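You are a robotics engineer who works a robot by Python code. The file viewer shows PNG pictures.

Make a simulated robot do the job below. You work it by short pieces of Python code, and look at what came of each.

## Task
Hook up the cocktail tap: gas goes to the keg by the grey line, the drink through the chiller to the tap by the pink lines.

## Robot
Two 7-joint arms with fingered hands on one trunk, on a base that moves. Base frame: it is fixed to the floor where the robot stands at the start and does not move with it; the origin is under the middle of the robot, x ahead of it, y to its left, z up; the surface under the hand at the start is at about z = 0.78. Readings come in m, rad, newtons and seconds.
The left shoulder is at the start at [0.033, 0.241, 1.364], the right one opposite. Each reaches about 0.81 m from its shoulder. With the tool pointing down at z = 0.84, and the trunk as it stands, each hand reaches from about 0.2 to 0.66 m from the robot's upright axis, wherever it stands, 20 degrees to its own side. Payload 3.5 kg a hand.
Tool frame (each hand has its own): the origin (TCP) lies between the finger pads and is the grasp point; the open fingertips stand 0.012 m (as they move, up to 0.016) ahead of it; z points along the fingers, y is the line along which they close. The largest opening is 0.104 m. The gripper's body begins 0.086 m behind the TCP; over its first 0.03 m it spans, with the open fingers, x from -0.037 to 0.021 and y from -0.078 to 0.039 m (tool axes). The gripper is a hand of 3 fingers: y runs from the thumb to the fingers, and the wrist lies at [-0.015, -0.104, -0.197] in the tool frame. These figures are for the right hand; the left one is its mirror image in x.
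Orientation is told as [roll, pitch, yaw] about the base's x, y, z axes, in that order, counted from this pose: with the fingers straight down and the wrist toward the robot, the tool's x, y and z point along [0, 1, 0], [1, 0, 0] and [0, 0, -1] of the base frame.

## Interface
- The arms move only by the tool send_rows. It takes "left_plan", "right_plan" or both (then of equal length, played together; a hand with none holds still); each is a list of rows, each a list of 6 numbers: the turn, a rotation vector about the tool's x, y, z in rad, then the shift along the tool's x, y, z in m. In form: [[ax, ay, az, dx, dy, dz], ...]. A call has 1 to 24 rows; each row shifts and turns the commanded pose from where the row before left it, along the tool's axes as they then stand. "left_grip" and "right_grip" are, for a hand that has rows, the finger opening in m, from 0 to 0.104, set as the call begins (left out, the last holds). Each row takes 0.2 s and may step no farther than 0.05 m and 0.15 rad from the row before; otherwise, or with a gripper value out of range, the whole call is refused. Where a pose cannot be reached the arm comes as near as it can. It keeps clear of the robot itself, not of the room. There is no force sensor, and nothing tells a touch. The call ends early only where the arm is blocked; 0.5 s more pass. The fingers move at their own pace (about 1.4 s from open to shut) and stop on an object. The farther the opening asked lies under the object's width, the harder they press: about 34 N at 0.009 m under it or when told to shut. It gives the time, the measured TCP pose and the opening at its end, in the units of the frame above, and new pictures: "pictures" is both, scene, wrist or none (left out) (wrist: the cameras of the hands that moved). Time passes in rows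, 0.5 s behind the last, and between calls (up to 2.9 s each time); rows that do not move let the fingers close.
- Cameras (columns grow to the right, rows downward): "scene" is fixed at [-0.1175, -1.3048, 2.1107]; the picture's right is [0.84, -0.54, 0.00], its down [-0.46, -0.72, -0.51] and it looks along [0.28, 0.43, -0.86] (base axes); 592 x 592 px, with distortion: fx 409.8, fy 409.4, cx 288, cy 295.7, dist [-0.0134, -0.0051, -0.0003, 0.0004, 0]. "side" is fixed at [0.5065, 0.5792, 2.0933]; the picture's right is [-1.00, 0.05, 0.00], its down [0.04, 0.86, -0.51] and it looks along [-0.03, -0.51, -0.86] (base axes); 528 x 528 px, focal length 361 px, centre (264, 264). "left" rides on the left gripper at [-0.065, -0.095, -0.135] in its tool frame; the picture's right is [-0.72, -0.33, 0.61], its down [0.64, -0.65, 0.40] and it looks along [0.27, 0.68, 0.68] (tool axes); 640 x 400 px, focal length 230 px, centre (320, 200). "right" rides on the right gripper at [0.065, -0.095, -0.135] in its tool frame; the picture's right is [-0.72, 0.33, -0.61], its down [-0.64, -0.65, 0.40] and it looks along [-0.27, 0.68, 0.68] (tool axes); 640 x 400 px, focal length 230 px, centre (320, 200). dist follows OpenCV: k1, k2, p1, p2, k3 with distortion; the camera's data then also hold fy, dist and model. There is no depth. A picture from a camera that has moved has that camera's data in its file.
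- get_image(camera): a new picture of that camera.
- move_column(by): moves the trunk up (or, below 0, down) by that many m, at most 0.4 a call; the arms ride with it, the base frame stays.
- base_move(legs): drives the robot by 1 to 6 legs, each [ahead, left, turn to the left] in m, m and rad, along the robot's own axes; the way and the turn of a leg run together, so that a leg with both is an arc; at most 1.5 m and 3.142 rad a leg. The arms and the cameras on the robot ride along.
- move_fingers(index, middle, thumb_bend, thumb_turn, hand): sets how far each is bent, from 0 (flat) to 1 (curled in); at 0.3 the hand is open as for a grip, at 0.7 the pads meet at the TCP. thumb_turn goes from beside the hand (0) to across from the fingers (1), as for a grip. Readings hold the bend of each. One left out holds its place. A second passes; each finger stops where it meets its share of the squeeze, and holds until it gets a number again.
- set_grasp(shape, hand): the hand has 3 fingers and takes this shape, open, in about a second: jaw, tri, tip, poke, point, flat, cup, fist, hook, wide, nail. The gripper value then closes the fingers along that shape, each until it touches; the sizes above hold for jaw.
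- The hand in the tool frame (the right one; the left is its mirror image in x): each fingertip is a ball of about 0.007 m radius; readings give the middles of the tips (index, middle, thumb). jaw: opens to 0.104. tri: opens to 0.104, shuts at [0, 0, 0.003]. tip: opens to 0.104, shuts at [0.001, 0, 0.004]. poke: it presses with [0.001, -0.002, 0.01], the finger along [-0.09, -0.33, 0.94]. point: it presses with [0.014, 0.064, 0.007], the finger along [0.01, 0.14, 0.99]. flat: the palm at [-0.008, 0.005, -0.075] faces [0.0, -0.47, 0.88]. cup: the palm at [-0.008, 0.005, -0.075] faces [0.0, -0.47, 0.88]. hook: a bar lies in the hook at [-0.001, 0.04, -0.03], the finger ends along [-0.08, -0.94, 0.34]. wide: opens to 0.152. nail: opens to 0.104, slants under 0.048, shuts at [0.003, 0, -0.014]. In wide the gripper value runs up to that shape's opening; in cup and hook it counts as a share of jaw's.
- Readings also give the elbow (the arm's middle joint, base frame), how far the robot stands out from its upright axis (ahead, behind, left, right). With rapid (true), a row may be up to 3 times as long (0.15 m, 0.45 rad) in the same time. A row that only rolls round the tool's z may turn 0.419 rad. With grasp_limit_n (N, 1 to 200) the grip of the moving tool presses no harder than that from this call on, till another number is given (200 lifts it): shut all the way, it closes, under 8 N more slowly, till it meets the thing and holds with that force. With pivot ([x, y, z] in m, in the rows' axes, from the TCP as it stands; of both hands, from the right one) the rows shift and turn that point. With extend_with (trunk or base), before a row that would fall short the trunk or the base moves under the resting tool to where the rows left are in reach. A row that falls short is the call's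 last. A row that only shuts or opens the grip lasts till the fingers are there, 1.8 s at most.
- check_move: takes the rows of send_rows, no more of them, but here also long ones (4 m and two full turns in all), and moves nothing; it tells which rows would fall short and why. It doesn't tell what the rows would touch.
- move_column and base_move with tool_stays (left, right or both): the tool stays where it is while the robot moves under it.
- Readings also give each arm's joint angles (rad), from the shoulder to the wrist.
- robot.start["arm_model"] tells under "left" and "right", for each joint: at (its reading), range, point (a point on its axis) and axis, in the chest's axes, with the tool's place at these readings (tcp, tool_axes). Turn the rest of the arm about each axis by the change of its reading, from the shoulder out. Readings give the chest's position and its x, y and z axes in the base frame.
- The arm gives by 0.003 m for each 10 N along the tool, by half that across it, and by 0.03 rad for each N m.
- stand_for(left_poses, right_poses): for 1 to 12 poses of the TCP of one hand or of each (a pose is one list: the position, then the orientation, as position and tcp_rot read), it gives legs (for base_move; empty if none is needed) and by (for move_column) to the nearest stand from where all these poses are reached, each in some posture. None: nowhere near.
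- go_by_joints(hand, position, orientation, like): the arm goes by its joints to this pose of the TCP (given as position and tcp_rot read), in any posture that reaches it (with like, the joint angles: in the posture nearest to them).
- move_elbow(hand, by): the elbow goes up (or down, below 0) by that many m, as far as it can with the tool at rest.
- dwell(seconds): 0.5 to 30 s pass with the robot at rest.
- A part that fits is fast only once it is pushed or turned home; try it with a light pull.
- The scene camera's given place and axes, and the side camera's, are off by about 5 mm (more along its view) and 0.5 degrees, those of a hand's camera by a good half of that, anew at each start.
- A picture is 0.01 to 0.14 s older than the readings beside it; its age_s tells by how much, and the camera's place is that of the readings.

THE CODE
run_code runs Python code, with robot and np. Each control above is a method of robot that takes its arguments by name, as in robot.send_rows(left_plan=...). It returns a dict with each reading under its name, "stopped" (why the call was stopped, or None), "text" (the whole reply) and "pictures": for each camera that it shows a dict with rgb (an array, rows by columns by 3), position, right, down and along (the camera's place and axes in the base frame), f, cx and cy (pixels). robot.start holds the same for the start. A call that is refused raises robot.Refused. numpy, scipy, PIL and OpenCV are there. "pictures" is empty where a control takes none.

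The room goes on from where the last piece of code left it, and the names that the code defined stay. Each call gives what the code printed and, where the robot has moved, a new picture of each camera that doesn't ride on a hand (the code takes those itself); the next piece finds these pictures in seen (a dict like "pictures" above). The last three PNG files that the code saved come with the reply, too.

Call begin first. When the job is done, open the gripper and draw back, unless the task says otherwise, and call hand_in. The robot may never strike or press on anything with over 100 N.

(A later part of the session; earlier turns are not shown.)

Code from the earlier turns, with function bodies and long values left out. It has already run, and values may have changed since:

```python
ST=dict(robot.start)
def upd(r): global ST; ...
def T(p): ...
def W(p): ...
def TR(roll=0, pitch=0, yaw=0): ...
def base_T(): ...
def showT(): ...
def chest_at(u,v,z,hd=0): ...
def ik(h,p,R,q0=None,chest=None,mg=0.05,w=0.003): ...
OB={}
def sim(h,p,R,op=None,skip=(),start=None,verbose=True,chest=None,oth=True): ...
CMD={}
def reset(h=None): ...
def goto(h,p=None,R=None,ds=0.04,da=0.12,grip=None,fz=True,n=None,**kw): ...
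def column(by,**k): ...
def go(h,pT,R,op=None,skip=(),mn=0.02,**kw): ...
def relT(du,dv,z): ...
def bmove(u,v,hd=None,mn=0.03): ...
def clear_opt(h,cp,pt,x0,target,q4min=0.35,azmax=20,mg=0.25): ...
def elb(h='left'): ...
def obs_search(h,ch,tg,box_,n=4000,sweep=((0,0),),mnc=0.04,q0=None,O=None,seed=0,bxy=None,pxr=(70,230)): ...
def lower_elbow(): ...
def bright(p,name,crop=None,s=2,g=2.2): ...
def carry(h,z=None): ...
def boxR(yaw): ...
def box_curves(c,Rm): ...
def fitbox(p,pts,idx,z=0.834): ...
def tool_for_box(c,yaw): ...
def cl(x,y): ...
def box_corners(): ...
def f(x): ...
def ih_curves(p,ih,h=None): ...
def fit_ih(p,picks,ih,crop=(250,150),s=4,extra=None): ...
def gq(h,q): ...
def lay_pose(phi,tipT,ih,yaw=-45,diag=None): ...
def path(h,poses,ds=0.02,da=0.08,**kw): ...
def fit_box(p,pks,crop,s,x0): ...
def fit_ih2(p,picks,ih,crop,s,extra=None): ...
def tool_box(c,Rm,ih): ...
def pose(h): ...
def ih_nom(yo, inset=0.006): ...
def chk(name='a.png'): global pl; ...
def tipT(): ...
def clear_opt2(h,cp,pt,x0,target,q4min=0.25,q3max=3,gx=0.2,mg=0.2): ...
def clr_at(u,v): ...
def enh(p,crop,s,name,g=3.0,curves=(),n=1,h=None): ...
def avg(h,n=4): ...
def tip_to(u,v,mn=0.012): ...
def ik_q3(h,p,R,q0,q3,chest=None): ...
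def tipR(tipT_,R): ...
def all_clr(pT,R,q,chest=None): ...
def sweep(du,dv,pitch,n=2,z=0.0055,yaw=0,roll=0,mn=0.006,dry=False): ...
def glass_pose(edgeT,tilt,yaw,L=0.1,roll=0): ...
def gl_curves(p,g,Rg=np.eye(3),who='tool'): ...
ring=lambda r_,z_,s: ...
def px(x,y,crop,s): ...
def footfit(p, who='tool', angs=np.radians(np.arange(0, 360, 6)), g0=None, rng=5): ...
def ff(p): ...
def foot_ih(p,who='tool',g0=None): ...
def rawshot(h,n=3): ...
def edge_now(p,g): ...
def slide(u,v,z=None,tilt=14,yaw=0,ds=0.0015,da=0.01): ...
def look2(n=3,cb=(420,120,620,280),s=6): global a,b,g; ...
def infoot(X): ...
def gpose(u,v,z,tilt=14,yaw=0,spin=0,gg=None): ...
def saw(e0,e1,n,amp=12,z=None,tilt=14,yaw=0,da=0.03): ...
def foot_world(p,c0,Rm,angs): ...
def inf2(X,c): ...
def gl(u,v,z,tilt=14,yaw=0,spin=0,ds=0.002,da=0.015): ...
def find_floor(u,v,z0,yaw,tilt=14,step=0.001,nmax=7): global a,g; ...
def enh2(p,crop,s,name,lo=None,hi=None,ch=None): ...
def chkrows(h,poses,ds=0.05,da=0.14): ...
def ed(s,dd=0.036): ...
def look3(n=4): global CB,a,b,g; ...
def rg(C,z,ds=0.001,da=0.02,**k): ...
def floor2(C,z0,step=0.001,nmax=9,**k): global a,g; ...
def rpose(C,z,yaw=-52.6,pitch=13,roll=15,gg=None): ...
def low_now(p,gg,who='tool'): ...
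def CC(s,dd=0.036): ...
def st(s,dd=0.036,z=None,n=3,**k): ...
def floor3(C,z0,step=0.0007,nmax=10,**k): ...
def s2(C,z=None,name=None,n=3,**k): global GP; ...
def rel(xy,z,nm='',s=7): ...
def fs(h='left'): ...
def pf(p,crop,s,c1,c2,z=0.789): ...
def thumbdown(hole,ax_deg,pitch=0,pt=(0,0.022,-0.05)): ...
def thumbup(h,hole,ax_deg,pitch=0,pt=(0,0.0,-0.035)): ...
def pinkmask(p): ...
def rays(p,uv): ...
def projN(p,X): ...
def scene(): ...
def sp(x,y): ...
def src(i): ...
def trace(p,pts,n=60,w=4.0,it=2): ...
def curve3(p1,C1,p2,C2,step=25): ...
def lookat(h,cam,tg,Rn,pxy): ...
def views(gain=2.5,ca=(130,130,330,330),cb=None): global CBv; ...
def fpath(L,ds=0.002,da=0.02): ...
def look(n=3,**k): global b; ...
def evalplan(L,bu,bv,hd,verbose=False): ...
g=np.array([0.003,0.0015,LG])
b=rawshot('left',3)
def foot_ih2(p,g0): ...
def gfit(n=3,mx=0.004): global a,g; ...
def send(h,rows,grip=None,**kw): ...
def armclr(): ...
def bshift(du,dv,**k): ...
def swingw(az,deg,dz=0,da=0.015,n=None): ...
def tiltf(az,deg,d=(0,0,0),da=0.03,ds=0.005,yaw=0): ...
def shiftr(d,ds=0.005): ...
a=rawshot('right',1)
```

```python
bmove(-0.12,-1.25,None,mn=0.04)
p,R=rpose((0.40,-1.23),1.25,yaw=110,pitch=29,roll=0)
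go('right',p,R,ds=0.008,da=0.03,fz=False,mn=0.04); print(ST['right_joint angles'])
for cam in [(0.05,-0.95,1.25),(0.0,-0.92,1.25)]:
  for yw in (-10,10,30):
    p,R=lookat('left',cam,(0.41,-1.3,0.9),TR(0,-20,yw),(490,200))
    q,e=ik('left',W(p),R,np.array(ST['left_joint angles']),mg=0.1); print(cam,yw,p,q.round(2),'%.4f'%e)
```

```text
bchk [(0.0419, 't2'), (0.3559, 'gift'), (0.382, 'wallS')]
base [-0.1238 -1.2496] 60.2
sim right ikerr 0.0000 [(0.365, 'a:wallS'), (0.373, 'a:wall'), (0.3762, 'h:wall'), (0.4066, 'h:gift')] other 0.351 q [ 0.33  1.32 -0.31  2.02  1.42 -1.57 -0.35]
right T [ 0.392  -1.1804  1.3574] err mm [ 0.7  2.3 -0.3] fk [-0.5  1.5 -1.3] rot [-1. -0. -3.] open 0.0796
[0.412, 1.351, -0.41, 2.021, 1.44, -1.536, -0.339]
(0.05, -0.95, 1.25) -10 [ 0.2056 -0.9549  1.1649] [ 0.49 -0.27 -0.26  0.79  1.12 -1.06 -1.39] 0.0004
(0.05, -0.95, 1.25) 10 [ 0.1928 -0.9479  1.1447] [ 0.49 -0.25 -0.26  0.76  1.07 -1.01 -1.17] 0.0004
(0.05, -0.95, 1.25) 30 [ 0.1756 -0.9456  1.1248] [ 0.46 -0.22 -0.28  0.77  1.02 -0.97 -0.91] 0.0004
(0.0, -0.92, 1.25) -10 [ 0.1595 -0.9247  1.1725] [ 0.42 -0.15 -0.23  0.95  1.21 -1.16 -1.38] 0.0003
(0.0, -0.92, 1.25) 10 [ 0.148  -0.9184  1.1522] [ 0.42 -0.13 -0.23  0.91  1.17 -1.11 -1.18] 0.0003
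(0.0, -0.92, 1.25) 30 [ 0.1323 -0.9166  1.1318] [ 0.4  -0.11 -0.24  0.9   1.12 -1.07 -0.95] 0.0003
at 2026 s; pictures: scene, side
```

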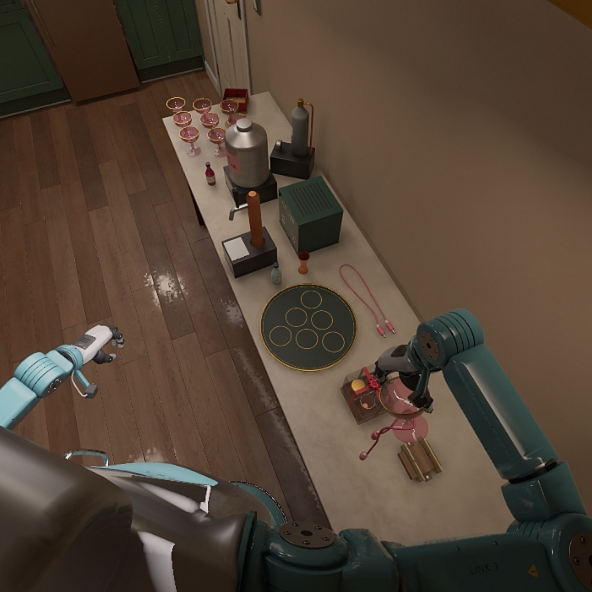

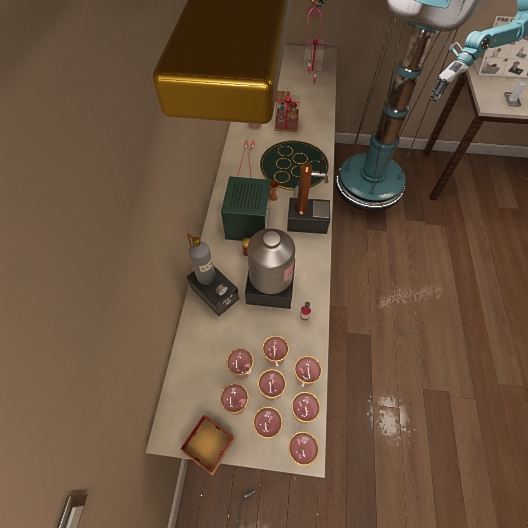

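```python
p,R=lookat('left',(-0.02,-0.92,1.27),(0.41,-1.3,0.95),TR(0,-20,20),(490,200))
go('left',p,R,mn=0.04)
p,R=rpose((0.41,-1.24),1.17,yaw=105,pitch=29,roll=0)
go('right',p,R,ds=0.008,da=0.03,fz=False,mn=0.04)
upd(robot.dwell(seconds=2))
b=rawshot('left',1); s=scene(); enh(b,(340,40,640,360),3,'b.png',g=1.3); enh(s,(320,380,470,530),6,'s.png',g=1.2)
```

```text
sim left ikerr 0.0001 [(0.3695, 'h:gift'), (0.3868, 'h:table'), (0.3978, 'h:tray'), (0.4457, 'h:apron')] other 0.318 q [ 0.46  0.17 -0.73  1.1   1.62 -0.85 -0.94]
left T [ 0.1258 -0.9208  1.1711] err mm [-0.5 -3.6  1.3] fk [-0.5 -2.3  0.5] rot [5. 1. 2.] open 0.0151
sim right ikerr 0.0000 [(0.327, 'h:gift'), (0.3581, 'a:wall'), (0.3584, 'a:wallS'), (0.3612, 'h:wall')] other 0.308 q [ 0.25  1.33 -0.48  1.92  1.32 -1.32 -0.34]
right T [ 0.4053 -1.1906  1.2775] err mm [-0.2  1.5 -0.2] fk [ 0.5  1.2 -0.4] rot [ 1. -3.  2.] open 0.0796
at 2038 s; pictures: scene, side, b.png, s.png
```

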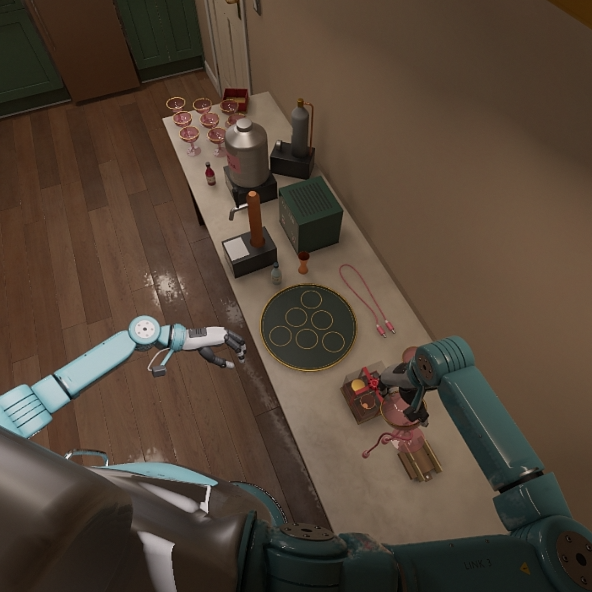

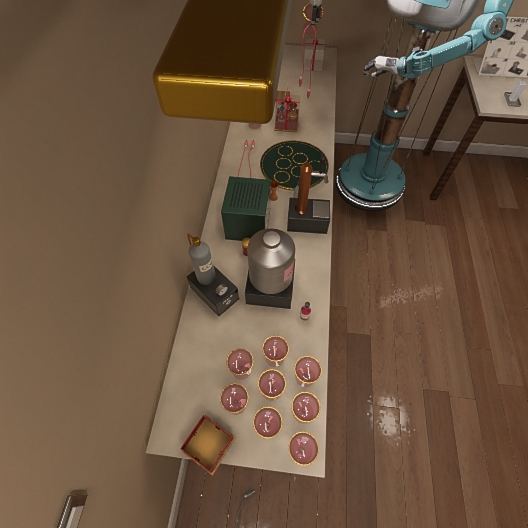

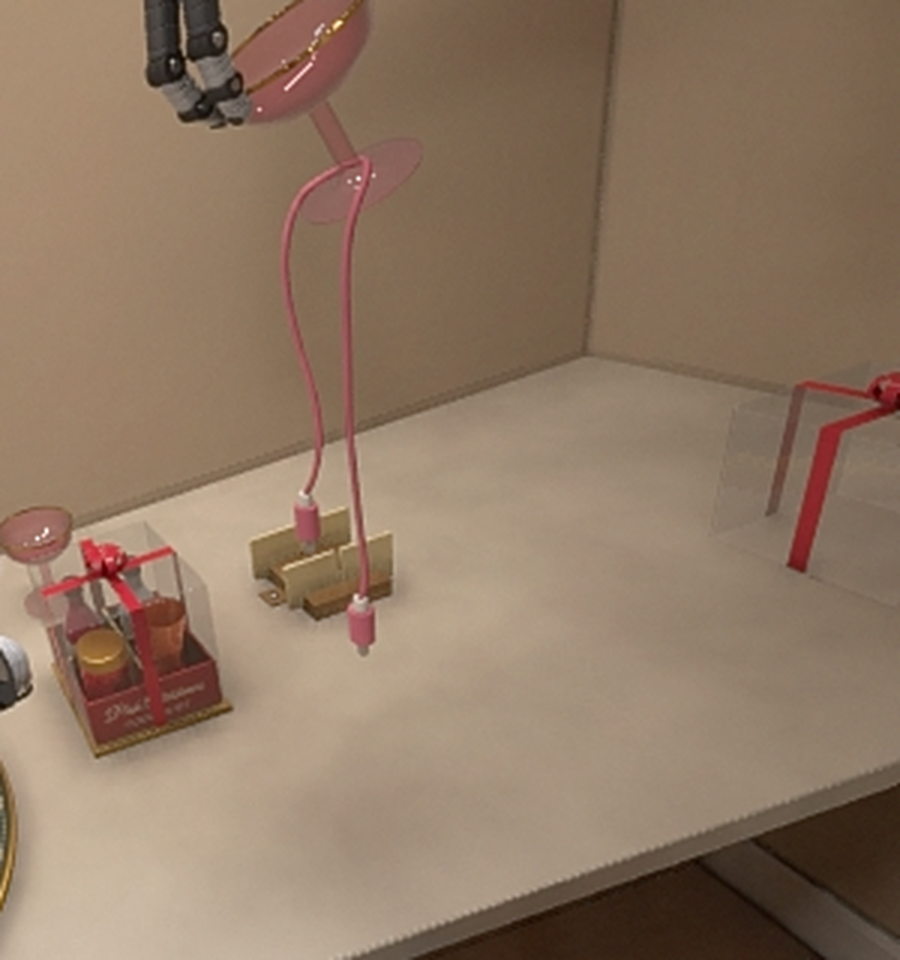

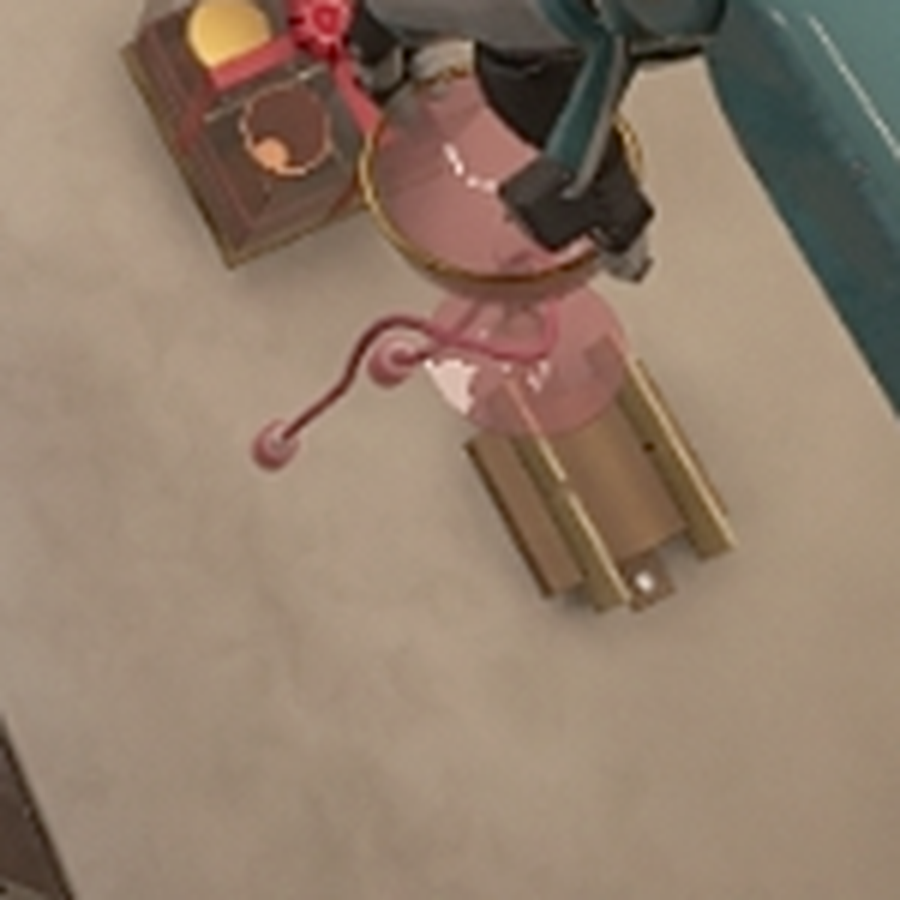

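```python
column(-0.05)
r=upd(robot.move_column(by=-0.07,tool_stays='right')); reset(); print(r['stopped'],ST['right_joint angles'])
K=(105,28,0)
fpath([((0.41,-1.225),1.10,*K),((0.41,-1.27),1.05,*K),((0.41,-1.34),0.97,*K)],ds=0.006)
upd(robot.dwell(seconds=0.5))
b=rawshot('left',1); enh(b,(340,40,640,360),3,'c.png',g=1.3)
p,R=rpose((0.41,-1.46),0.80,yaw=105,pitch=24,roll=0); print(sim('right',W(p),R))
```

```text
chest [-0.1201 -1.2491  1.5684] None
None [0.342, 1.417, -0.405, 1.995, 1.45, -1.44, -0.309]
right T [ 0.4013 -1.2956  1.0747] err mm [-4.6 -2.  -3.2] rot [-1.  7.  4.] q [-0.079, 1.627, -0.714, 1.909, 1.412, -0.663, -0.436]
sim right ikerr 0.0001 [(0.0956, 'h:rib'), (0.0988, 'h:table'), (0.1042, 'h:cover'), (0.1833, 'h:gift')] other 0.351 q [-0.37  1.22 -0.67  1.28  1.94 -0.38 -1.4 ]
(np.float64(9.231297259831228e-05), 0.0956, 0.35099569743575665, array([-0.3749,  1.224 , -0.6735,  1.2785,  1.9435, -0.3799, -1.3994]))
at 2049 s; pictures: scene, side, c.png
```

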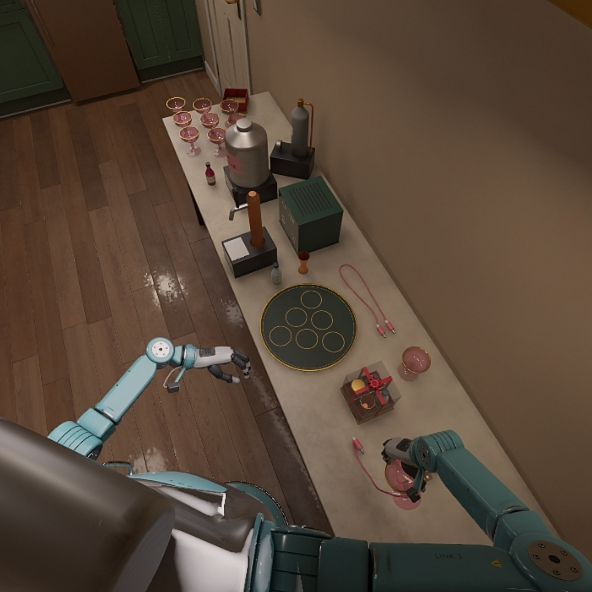

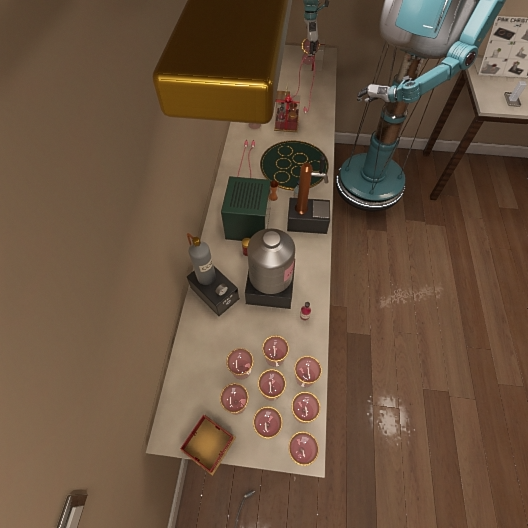

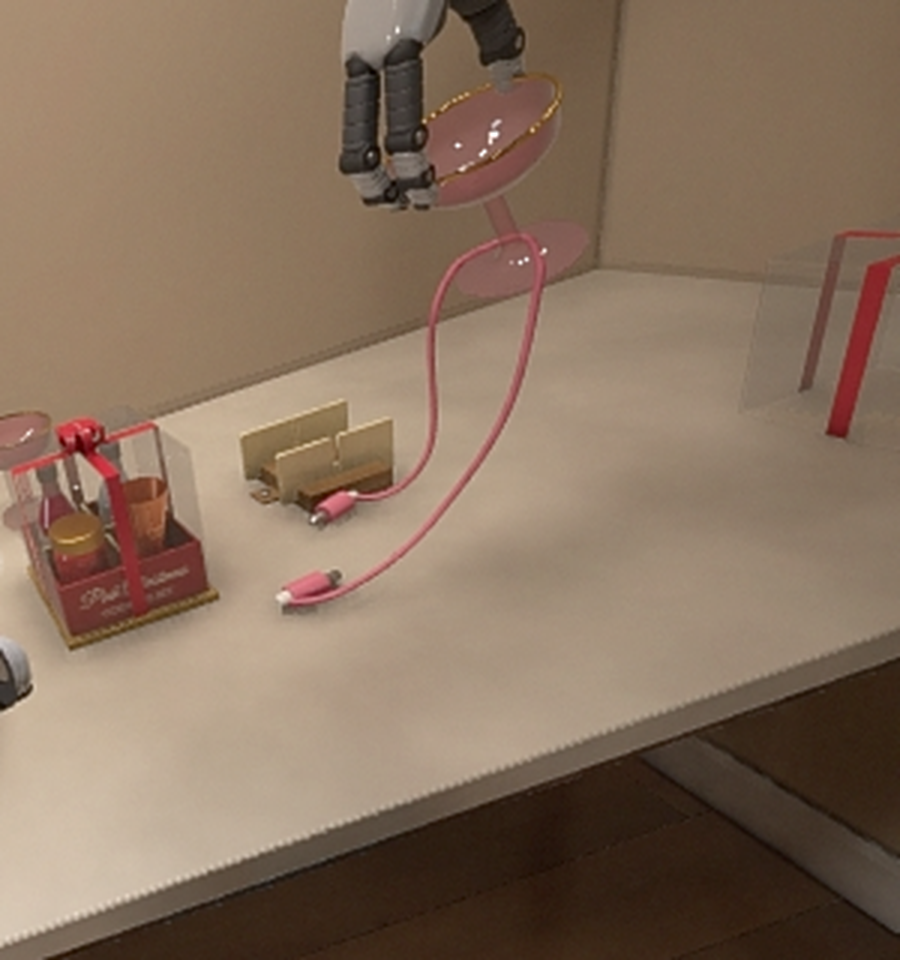

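```python
fpath([((0.41,-1.42),0.88,105,27,0),((0.41,-1.465),0.81,105,22,0),((0.41,-1.465),0.79,105,10,0)],ds=0.005,da=0.03)
upd(robot.dwell(seconds=0.5))
b=rawshot('left',1); enh(b,(400,100,640,300),4,'b.png',g=1.3); a=rawshot('right',1); enh(a,(0,0,640,400),2,'a.png',g=1.3); print(low_now(a,g))
```

```text
right T [ 0.4108 -1.4481  0.8975] err mm [-3.   0.1 -0.2] rot [-2.  5. -3.] q [-0.503, 1.004, -0.311, 0.908, 2.41, -0.737, -2.155]
[ 0.4058 -1.4655  0.7889 10.3047 77.2207]
at 2061 s; pictures: scene, side, b.png, a.png
```

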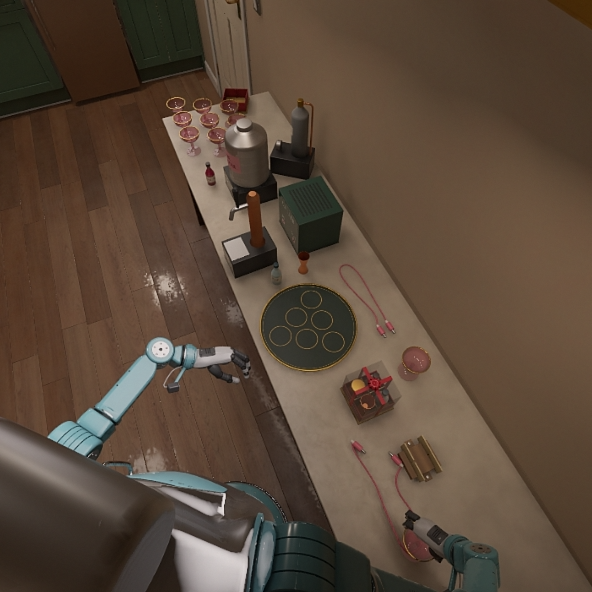

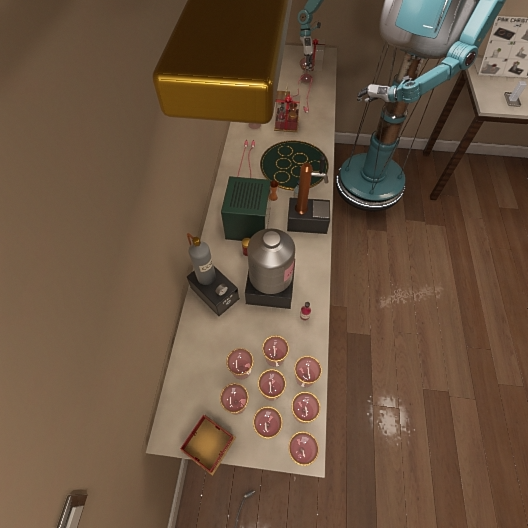

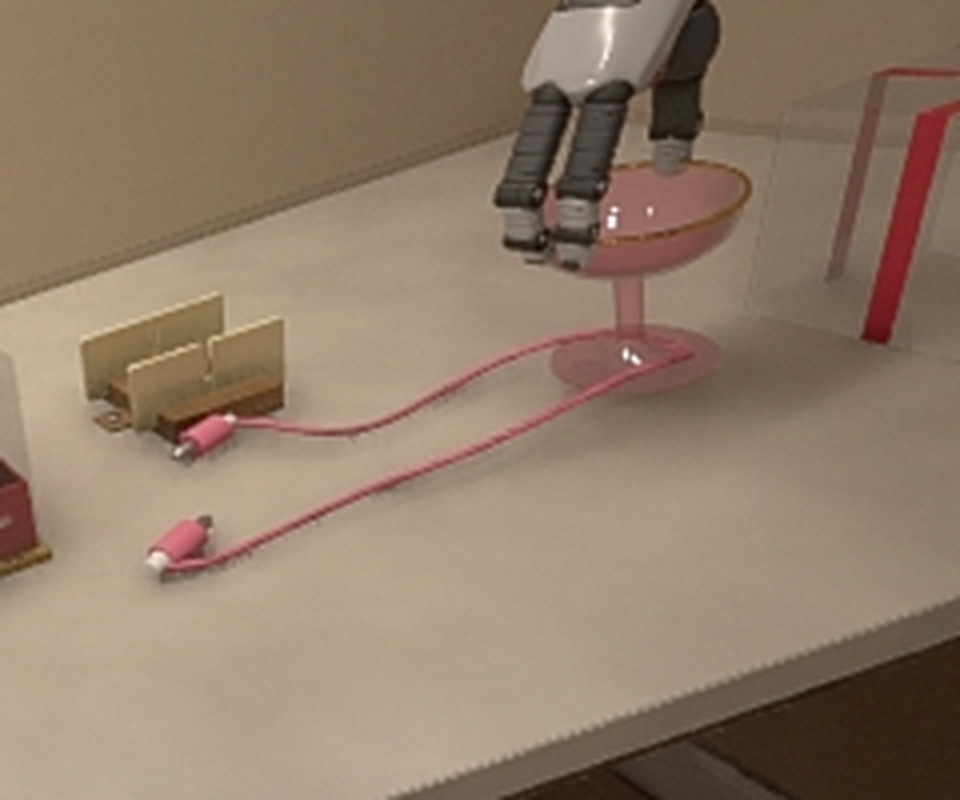

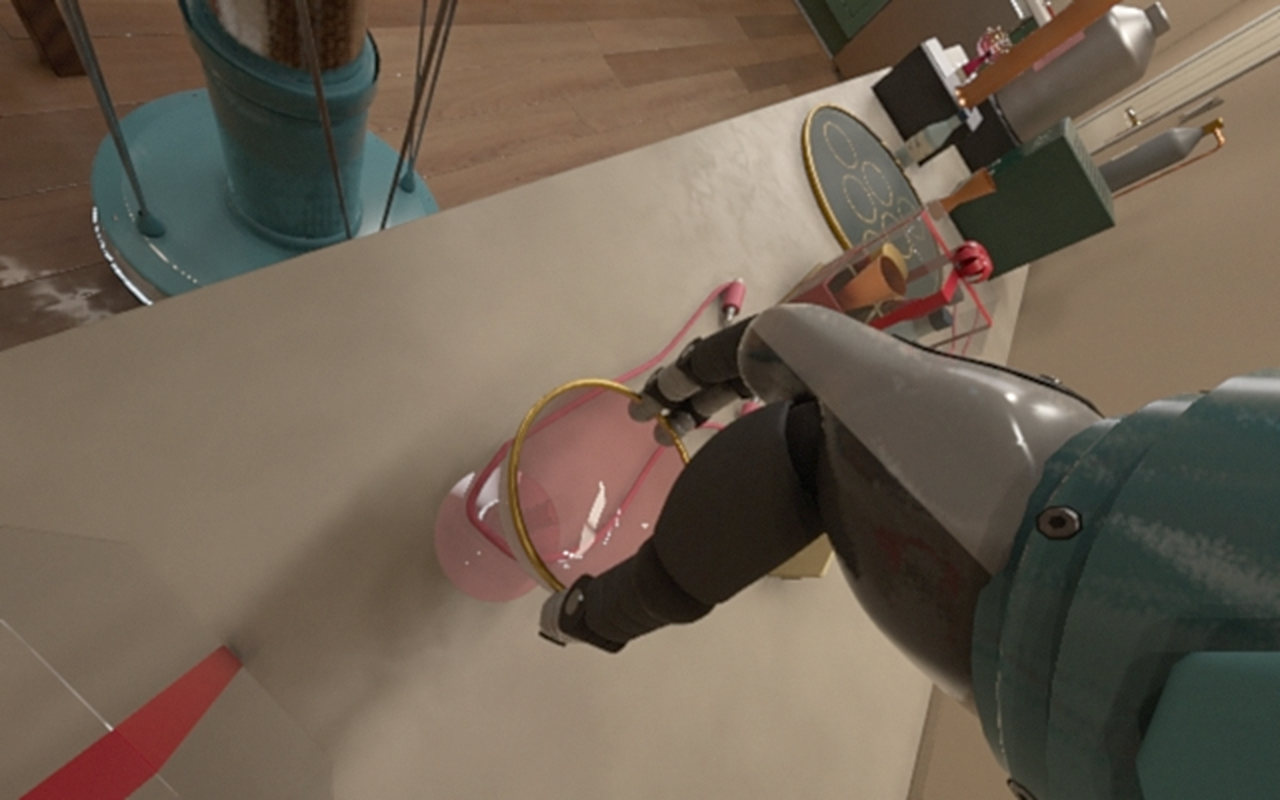

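```python
fpath([((0.412,-1.45),0.785,105,0,4),((0.42,-1.39),0.785,105,-6,4)],ds=0.004,da=0.03)
upd(robot.dwell(seconds=0.5))
b=rawshot('left',1); enh(b,(400,100,640,300),4,'c.png',g=1.3)
fpath([((0.42,-1.385),0.82,105,-6,4)],ds=0.004,da=0.03)
upd(robot.dwell(seconds=0.5))
b=rawshot('left',1); enh(b,(400,100,640,300),4,'b.png',g=1.3); print(ST['right_joint angles'])
```

```text
right T [ 0.4209 -1.4008  0.8915] err mm [-3.4  1.8  0.2] rot [-3.  9. -2.] q [-0.213, 0.81, -0.175, 0.447, 2.395, -1.138, -2.464]
right T [ 0.4217 -1.3979  0.9262] err mm [-2.6 -0.2 -0.1] rot [-2.  7. -2.] q [-0.497, 0.913, -0.065, 0.84, 2.457, -0.988, -2.318]
[-0.497, 0.913, -0.065, 0.838, 2.457, -0.988, -2.318]
at 2069 s; pictures: scene, side, c.png, b.png
```

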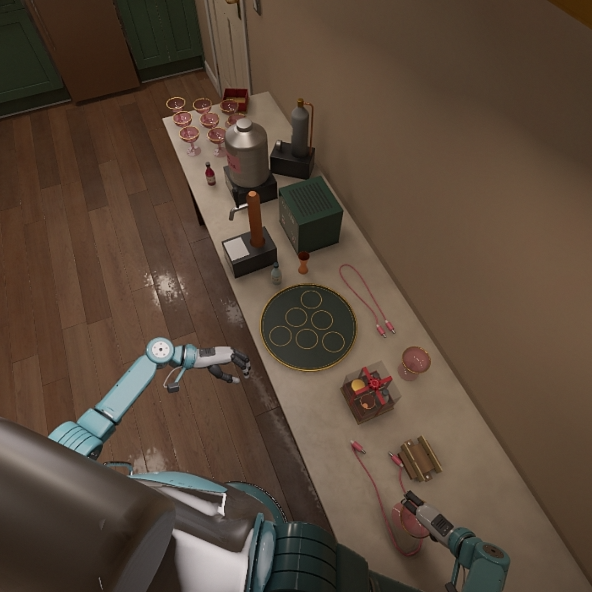

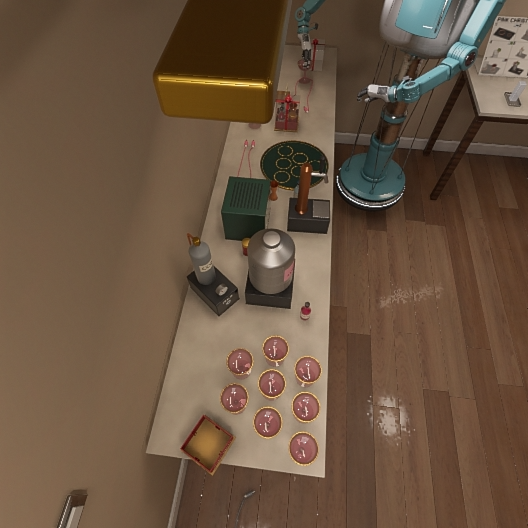

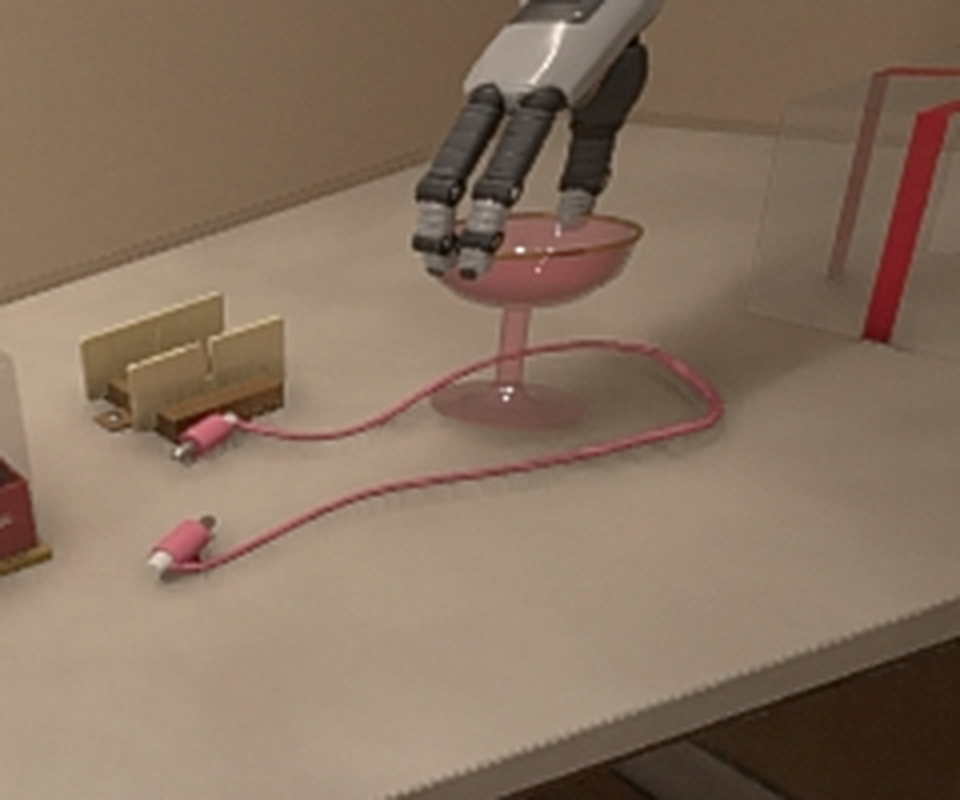

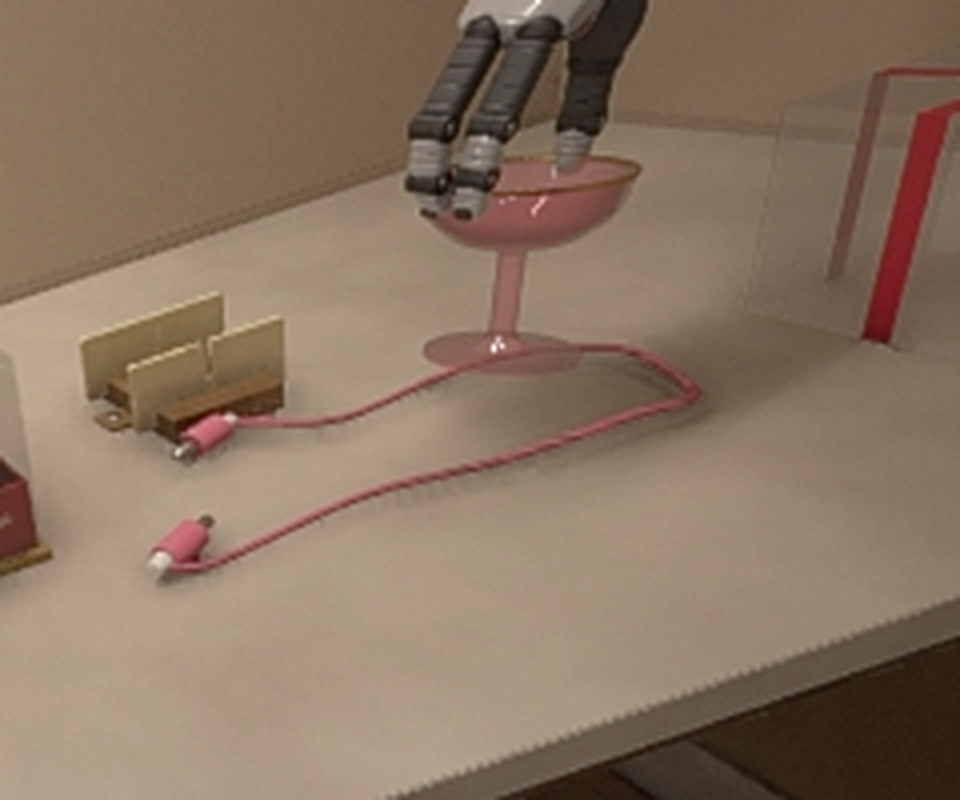

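```python
a=rawshot('right',3); enh(a,(130,130,400,380),4,'a.png',g=1.3); b=rawshot('left',4); enh(b,(490,160,590,220),10,'b.png',g=1.5)
```

```text
at 2069 s; pictures: a.png, b.png
```

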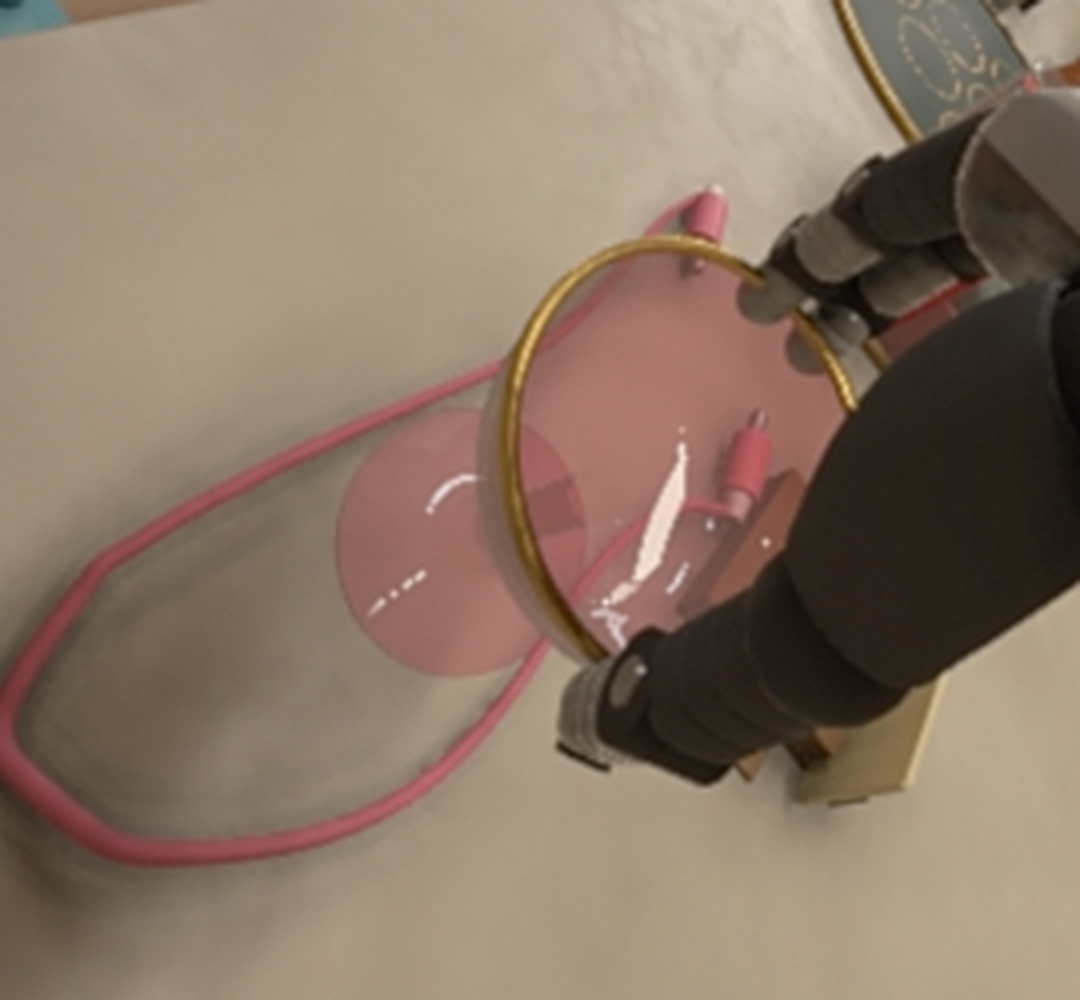

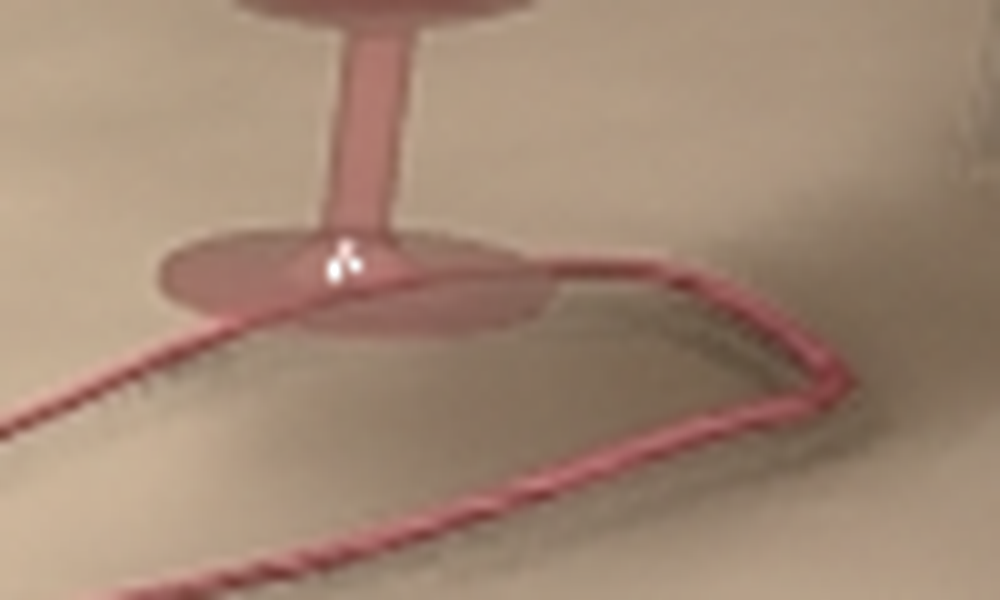

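```python
OB['pink2']=('b',np.array([0.42,-1.33,0.795]),np.array([0.08,0.19,0.015]),0.0)
fpath([((0.41,-1.36),0.90,100,5,2),((0.33,-1.25),1.0,90,15,0)],ds=0.015,da=0.05)
fpath([((0.20,-1.12),1.0,70,5,0),((0.14,-1.05),0.98,60,0,0)],ds=0.015,da=0.05)
go('left',relT(0.44,0.24,1.12),TR(0,-10,55))
r=upd(robot.move_elbow(hand='right',by=-0.2)); reset(); showT()
s=scene(); enh(s,(320,400,470,580),5,'s.png',g=1.2)
```

```text
right T [ 0.3397 -1.2239  1.1087] err mm [ 1.7  2.  -0. ] rot [-3.  2. -3.] q [-0.738, 1.115, 0.318, 2.192, 1.059, -1.025, -0.105]
right T [ 0.1445 -1.0562  1.0848] err mm [-1.1  0.  -0.6] rot [-3.  7.  1.] q [-0.199, 0.312, -0.574, 2.293, -0.237, -1.429, 0.642]
sim left ikerr 0.0000 [(0.2825, 'h:table'), (0.3009, 'h:tray'), (0.3134, 'h:apron'), (0.3963, 'a:table')] other 0.101 q [-0.03  0.21 -0.03  2.07  0.19 -1.2   0.05]
left T [-0.1096 -0.7493  1.1163] err mm [ 3.9 -0.8 -3.7] fk [ 4.4  0.2 -3.7] rot [-5. -3. -4.] open 0.0151
left T [-0.1096 -0.7493  1.1162] rpy [-0.2 -9.7 54.7] open 0.0151 q [-0.002, 0.384, -0.175, 2.053, 0.208, -1.152, 0.26] elb [-0.397  -1.0323  1.2174]
right T [ 0.1447 -1.0562  1.0846] rpy [ 0.5  0.3 60.3] open 0.0786 q [-0.199, 0.312, -0.574, 2.292, -0.236, -1.428, 0.642] elb [ 0.1506 -1.4184  1.2047]
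base (array([-0.1237, -1.2496]), 1.051) chest [-0.1194 -1.2463  1.4979] t 2080.8
at 2081 s; pictures: scene, side, s.png
```

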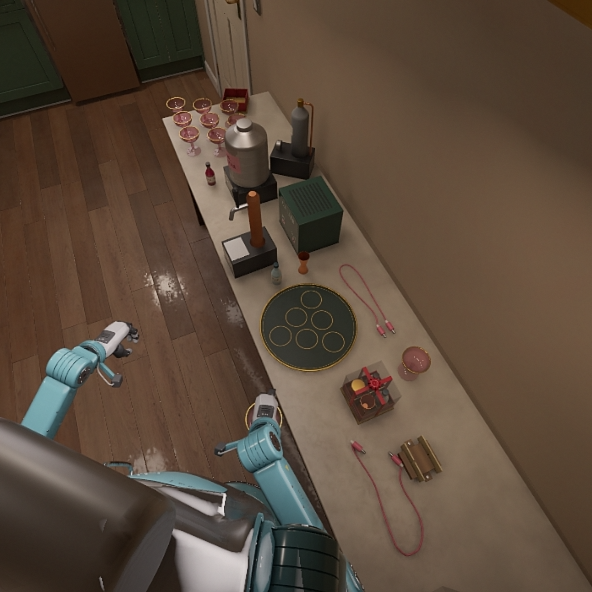

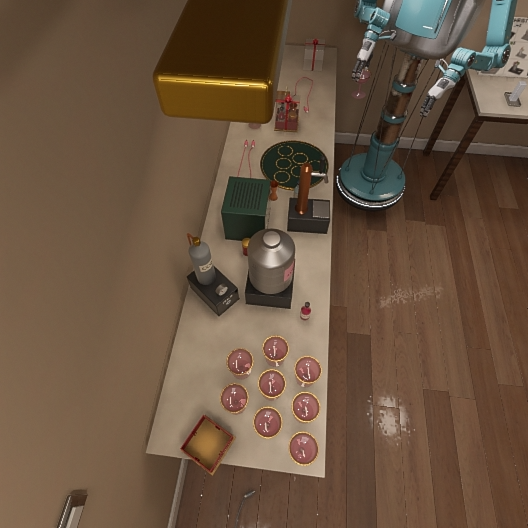

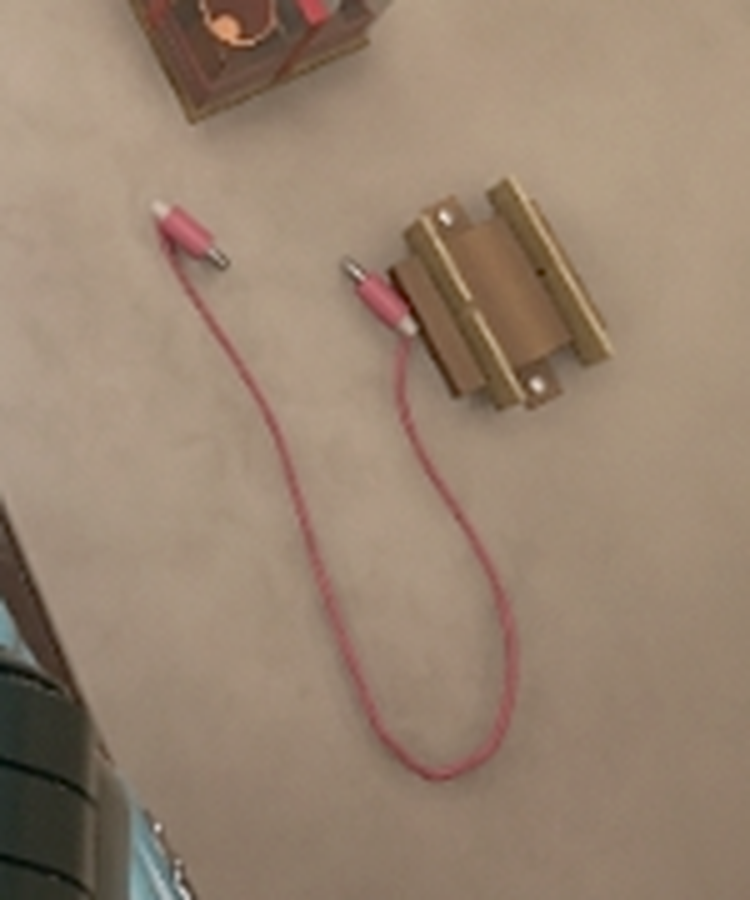

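```python
bmove(-0.25,-0.95,None,mn=0.05)
bmove(-0.45,-0.55,None,mn=0.05)
bmove(-0.42,1.15,None,mn=0.05)
column(-0.19)
go('right',relT(0.40,-0.27,0.74),TR(0,0,50),ds=0.025,da=0.08)
go('left',relT(0.40,0.27,0.78),TR(0,0,60),op=0.016)
column(-0.2)
column(ST['trunk travel left (down, up)'][0]); 
p,R=rpose(relT(0.33,-0.22,0)[:2],0.07,yaw=60,pitch=8,roll=0)
go('right',p,R,ds=0.02,da=0.06)
go('left',relT(0.36,0.20,0.25),TR(0,0,45))
showT(); print(gfit(mx=0.008))
```

```text
bchk [(0.1738, 't2'), (0.2072, 'table'), (0.2357, 'apron')]
base [-0.2518 -0.9518] 59.8
bchk [(0.1938, 't2'), (0.263, 'table'), (0.272, 'tray')]
base [-0.4532 -0.5496] 59.2
bchk [(0.3927, 'spout'), (0.395, 'g7'), (0.3989, 'round')]
base [-0.469   1.1588] 61.9
chest [-0.4583  1.1787  1.3077] None
sim right ikerr 0.0000 [(0.5636, 'a:table'), (0.5896, 'a:g7'), (0.6026, 'a:apron'), (0.7129, 'h:table')] other 0.235 q [-0.09  0.22 -0.16  1.59 -0.11 -0.82  0.51]
right T [-0.0421  1.3865  0.7381] err mm [ 0.2  1.9 -1.9] fk [-0.8  1.9 -1.7] rot [ 5. -2. -2.] open 0.0786
sim left ikerr 0.0000 [(0.5489, 'h:cab'), (0.6199, 'a:cab'), (1.0019, 'a:booth'), (1.0893, 'a:round')] other 0.340 q [-0.1   0.36 -0.19  1.74  0.17 -0.88  0.26]
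left T [-0.5178  1.6358  0.78  ] err mm [ 0.8 -3.3  0. ] fk [-0.  -2.7 -0.2] rot [-4.  1. -1.] open 0.0151
chest [-0.4303  1.2299  1.1096] None
chest [-0.3869  1.3094  0.9082] None
sim right ikerr 0.0000 [(0.5338, 'h:line'), (0.5829, 'a:table'), (0.6051, 'a:legFL'), (0.6066, 'a:line')] other 0.341 q [ 0.08  0.03 -0.05  1.16 -0.16 -0.25  0.24]
right T [-0.1045  1.3517  0.1782] err mm [ 2.2 -0.9  1.1] fk [ 1.7 -1.1  1.7] rot [-4. -0. -4.] open 0.0787
sim left ikerr 0.0000 [(0.5753, 'h:cab'), (0.6307, 'a:cab'), (0.9484, 'h:line'), (1.02, 'a:booth')] other 0.280 q [-0.04  0.26 -0.29  1.54  0.02 -0.31  0.09]
left T [-0.4762  1.572   0.2499] err mm [-0.4  1.1 -0.1] fk [0.8 1.  0.3] rot [5. 4. 3.] open 0.0151
left T [-0.4762  1.572   0.2499] rpy [ 0.3 -0.1 45.1] open 0.0151 q [-0.038, 0.253, -0.281, 1.536, 0.012, -0.311, 0.087] elb [-0.7094  1.3584  0.6286]
right T [-0.1044  1.3516  0.1783] rpy [-0.1  8.1 59.8] open 0.0787 q [0.093, 0.133, -0.209, 1.173, -0.368, -0.29, 0.62] elb [-0.1793  1.1171  0.6106]
base (array([-0.469 ,  1.1591]), 1.08) chest [-0.3883  1.3098  0.9077] t 2112.3
[0.007  0.0037 0.1026]
at 2112 s; pictures: scene, side
```

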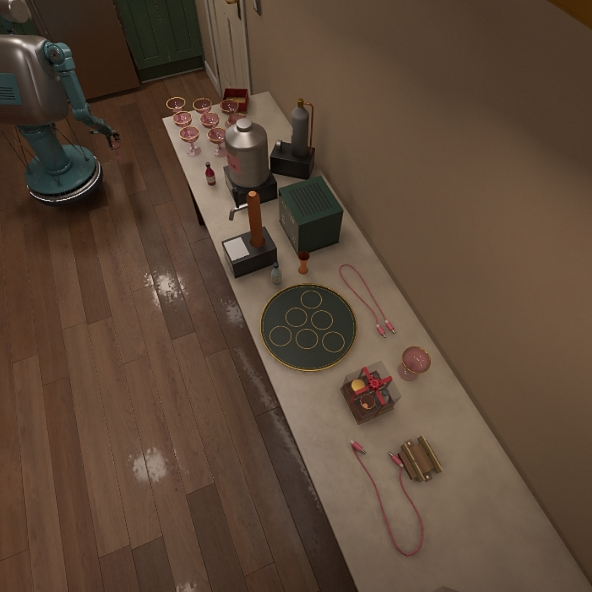

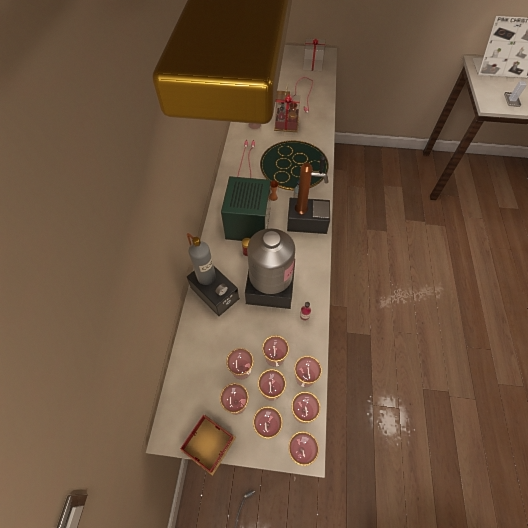

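```python
GL=np.array([(0.5345,1.3235),(0.545,1.294),(0.551,1.26),(0.549,1.23),(0.512,1.11),(0.502,1.01),(0.516,0.94),(0.497,0.729)])
bmove(-0.2,1.2,10,mn=0.05)
bmove(0.05,1.2,None,mn=0.05)
V=[]
def snap(h,n=5):
    upd(robot.dwell(seconds=0.4)); p=rawshot(h,n); V.append(p); print(len(V)-1,h,T(p['position'])); return p
p,R=rpose(relT(0.33,-0.27,0)[:2],0.06,yaw=-35,pitch=8,roll=0); go('right',p,R,ds=0.02,da=0.06)
p,R=lookat('left',relT(0.29,0.10,0.34),(0.53,1.2,0),TR(0,0,-10),(490,200)); go('left',p,R)
a=snap('right'); b=snap('left')
cur=[[W([*x,0.0025]) for x in GL]]
enh(a,(0,0,640,400),2,'a.png',g=2.5,curves=cur); enh(b,(0,0,640,400),2,'b.png',g=2.5,curves=cur); showT()
```

```text
bchk [(0.4612, 'legFL'), (0.4751, 'line'), (0.5144, 'table')]
bchk [(0.2616, 'line'), (0.3676, 'table'), (0.384, 'legFL')]
base [-0.2037  1.2065] 10.9
bchk [(0.0533, 'line'), (0.2826, 'table'), (0.2871, 'legFL')]
base [0.0549 1.1981] 10.9
sim right ikerr 0.0000 [(0.1292, 'h:line'), (0.2702, 'a:line'), (0.2959, 'a:table'), (0.3031, 'h:dframe')] other 0.278 q [ 0.2  -0.27  0.5   1.07 -0.8  -0.27  0.96]
right T [0.434  0.9851 0.1664] err mm [-0.9  1.4 -0.3] fk [-0.8  0.6  0.3] rot [-2. -1. -1.] open 0.0806
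sim left ikerr 0.0000 [(0.1916, 'h:line'), (0.3122, 'a:line'), (0.3322, 'h:wall'), (0.4267, 'a:wall')] other 0.230 q [ 0.21  0.11 -0.39  1.13  0.01  0.03  0.07]
left T [0.4499 1.3851 0.224 ] err mm [-0.1 -2.4  0.5] fk [ 0.5 -2.3  1. ] rot [-0. -3.  4.] open 0.0151
Traceback (most recent call last):
  File "code412", line 10, in <module>
    a=snap('right'); b=snap('left')
  File "code412", line 7, in snap
    upd(robot.dwell(seconds=0.4)); p=rawshot(h,n); V.append(p); print(len(V)-1,h,T(p['position'])); return p
        ~~~~~~~~~~~^^^^^^^^^^^^^
Refused: 0.4 is not a number from 0.5 to 30
at 2124 s; pictures: scene, side
```

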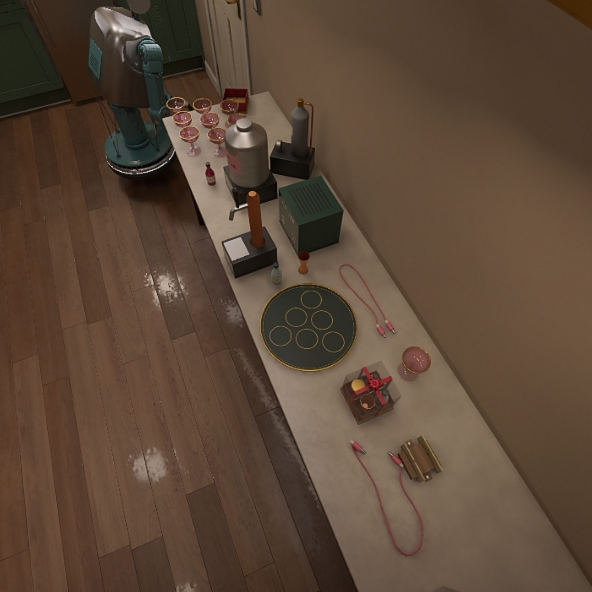

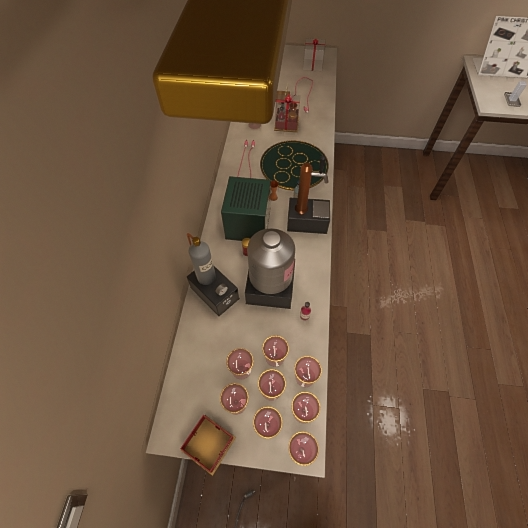

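```python
def snap(h,n=5):
    upd(robot.dwell(seconds=0.5)); p=rawshot(h,n); V.append(p); print(len(V)-1,h,T(p['position'])); return p
a=snap('right'); b=snap('left')
cur=[[W([*x,0.0025]) for x in GL]]
enh(a,(0,0,640,400),2,'a.png',g=2.5,curves=cur); enh(b,(0,0,640,400),2,'b.png',g=2.5,curves=cur)
```

```text
0 right [0.4076 1.0833 0.3182]
1 left [0.3211 1.3509 0.3418]
at 2125 s; pictures: scene, side, a.png, b.png
```

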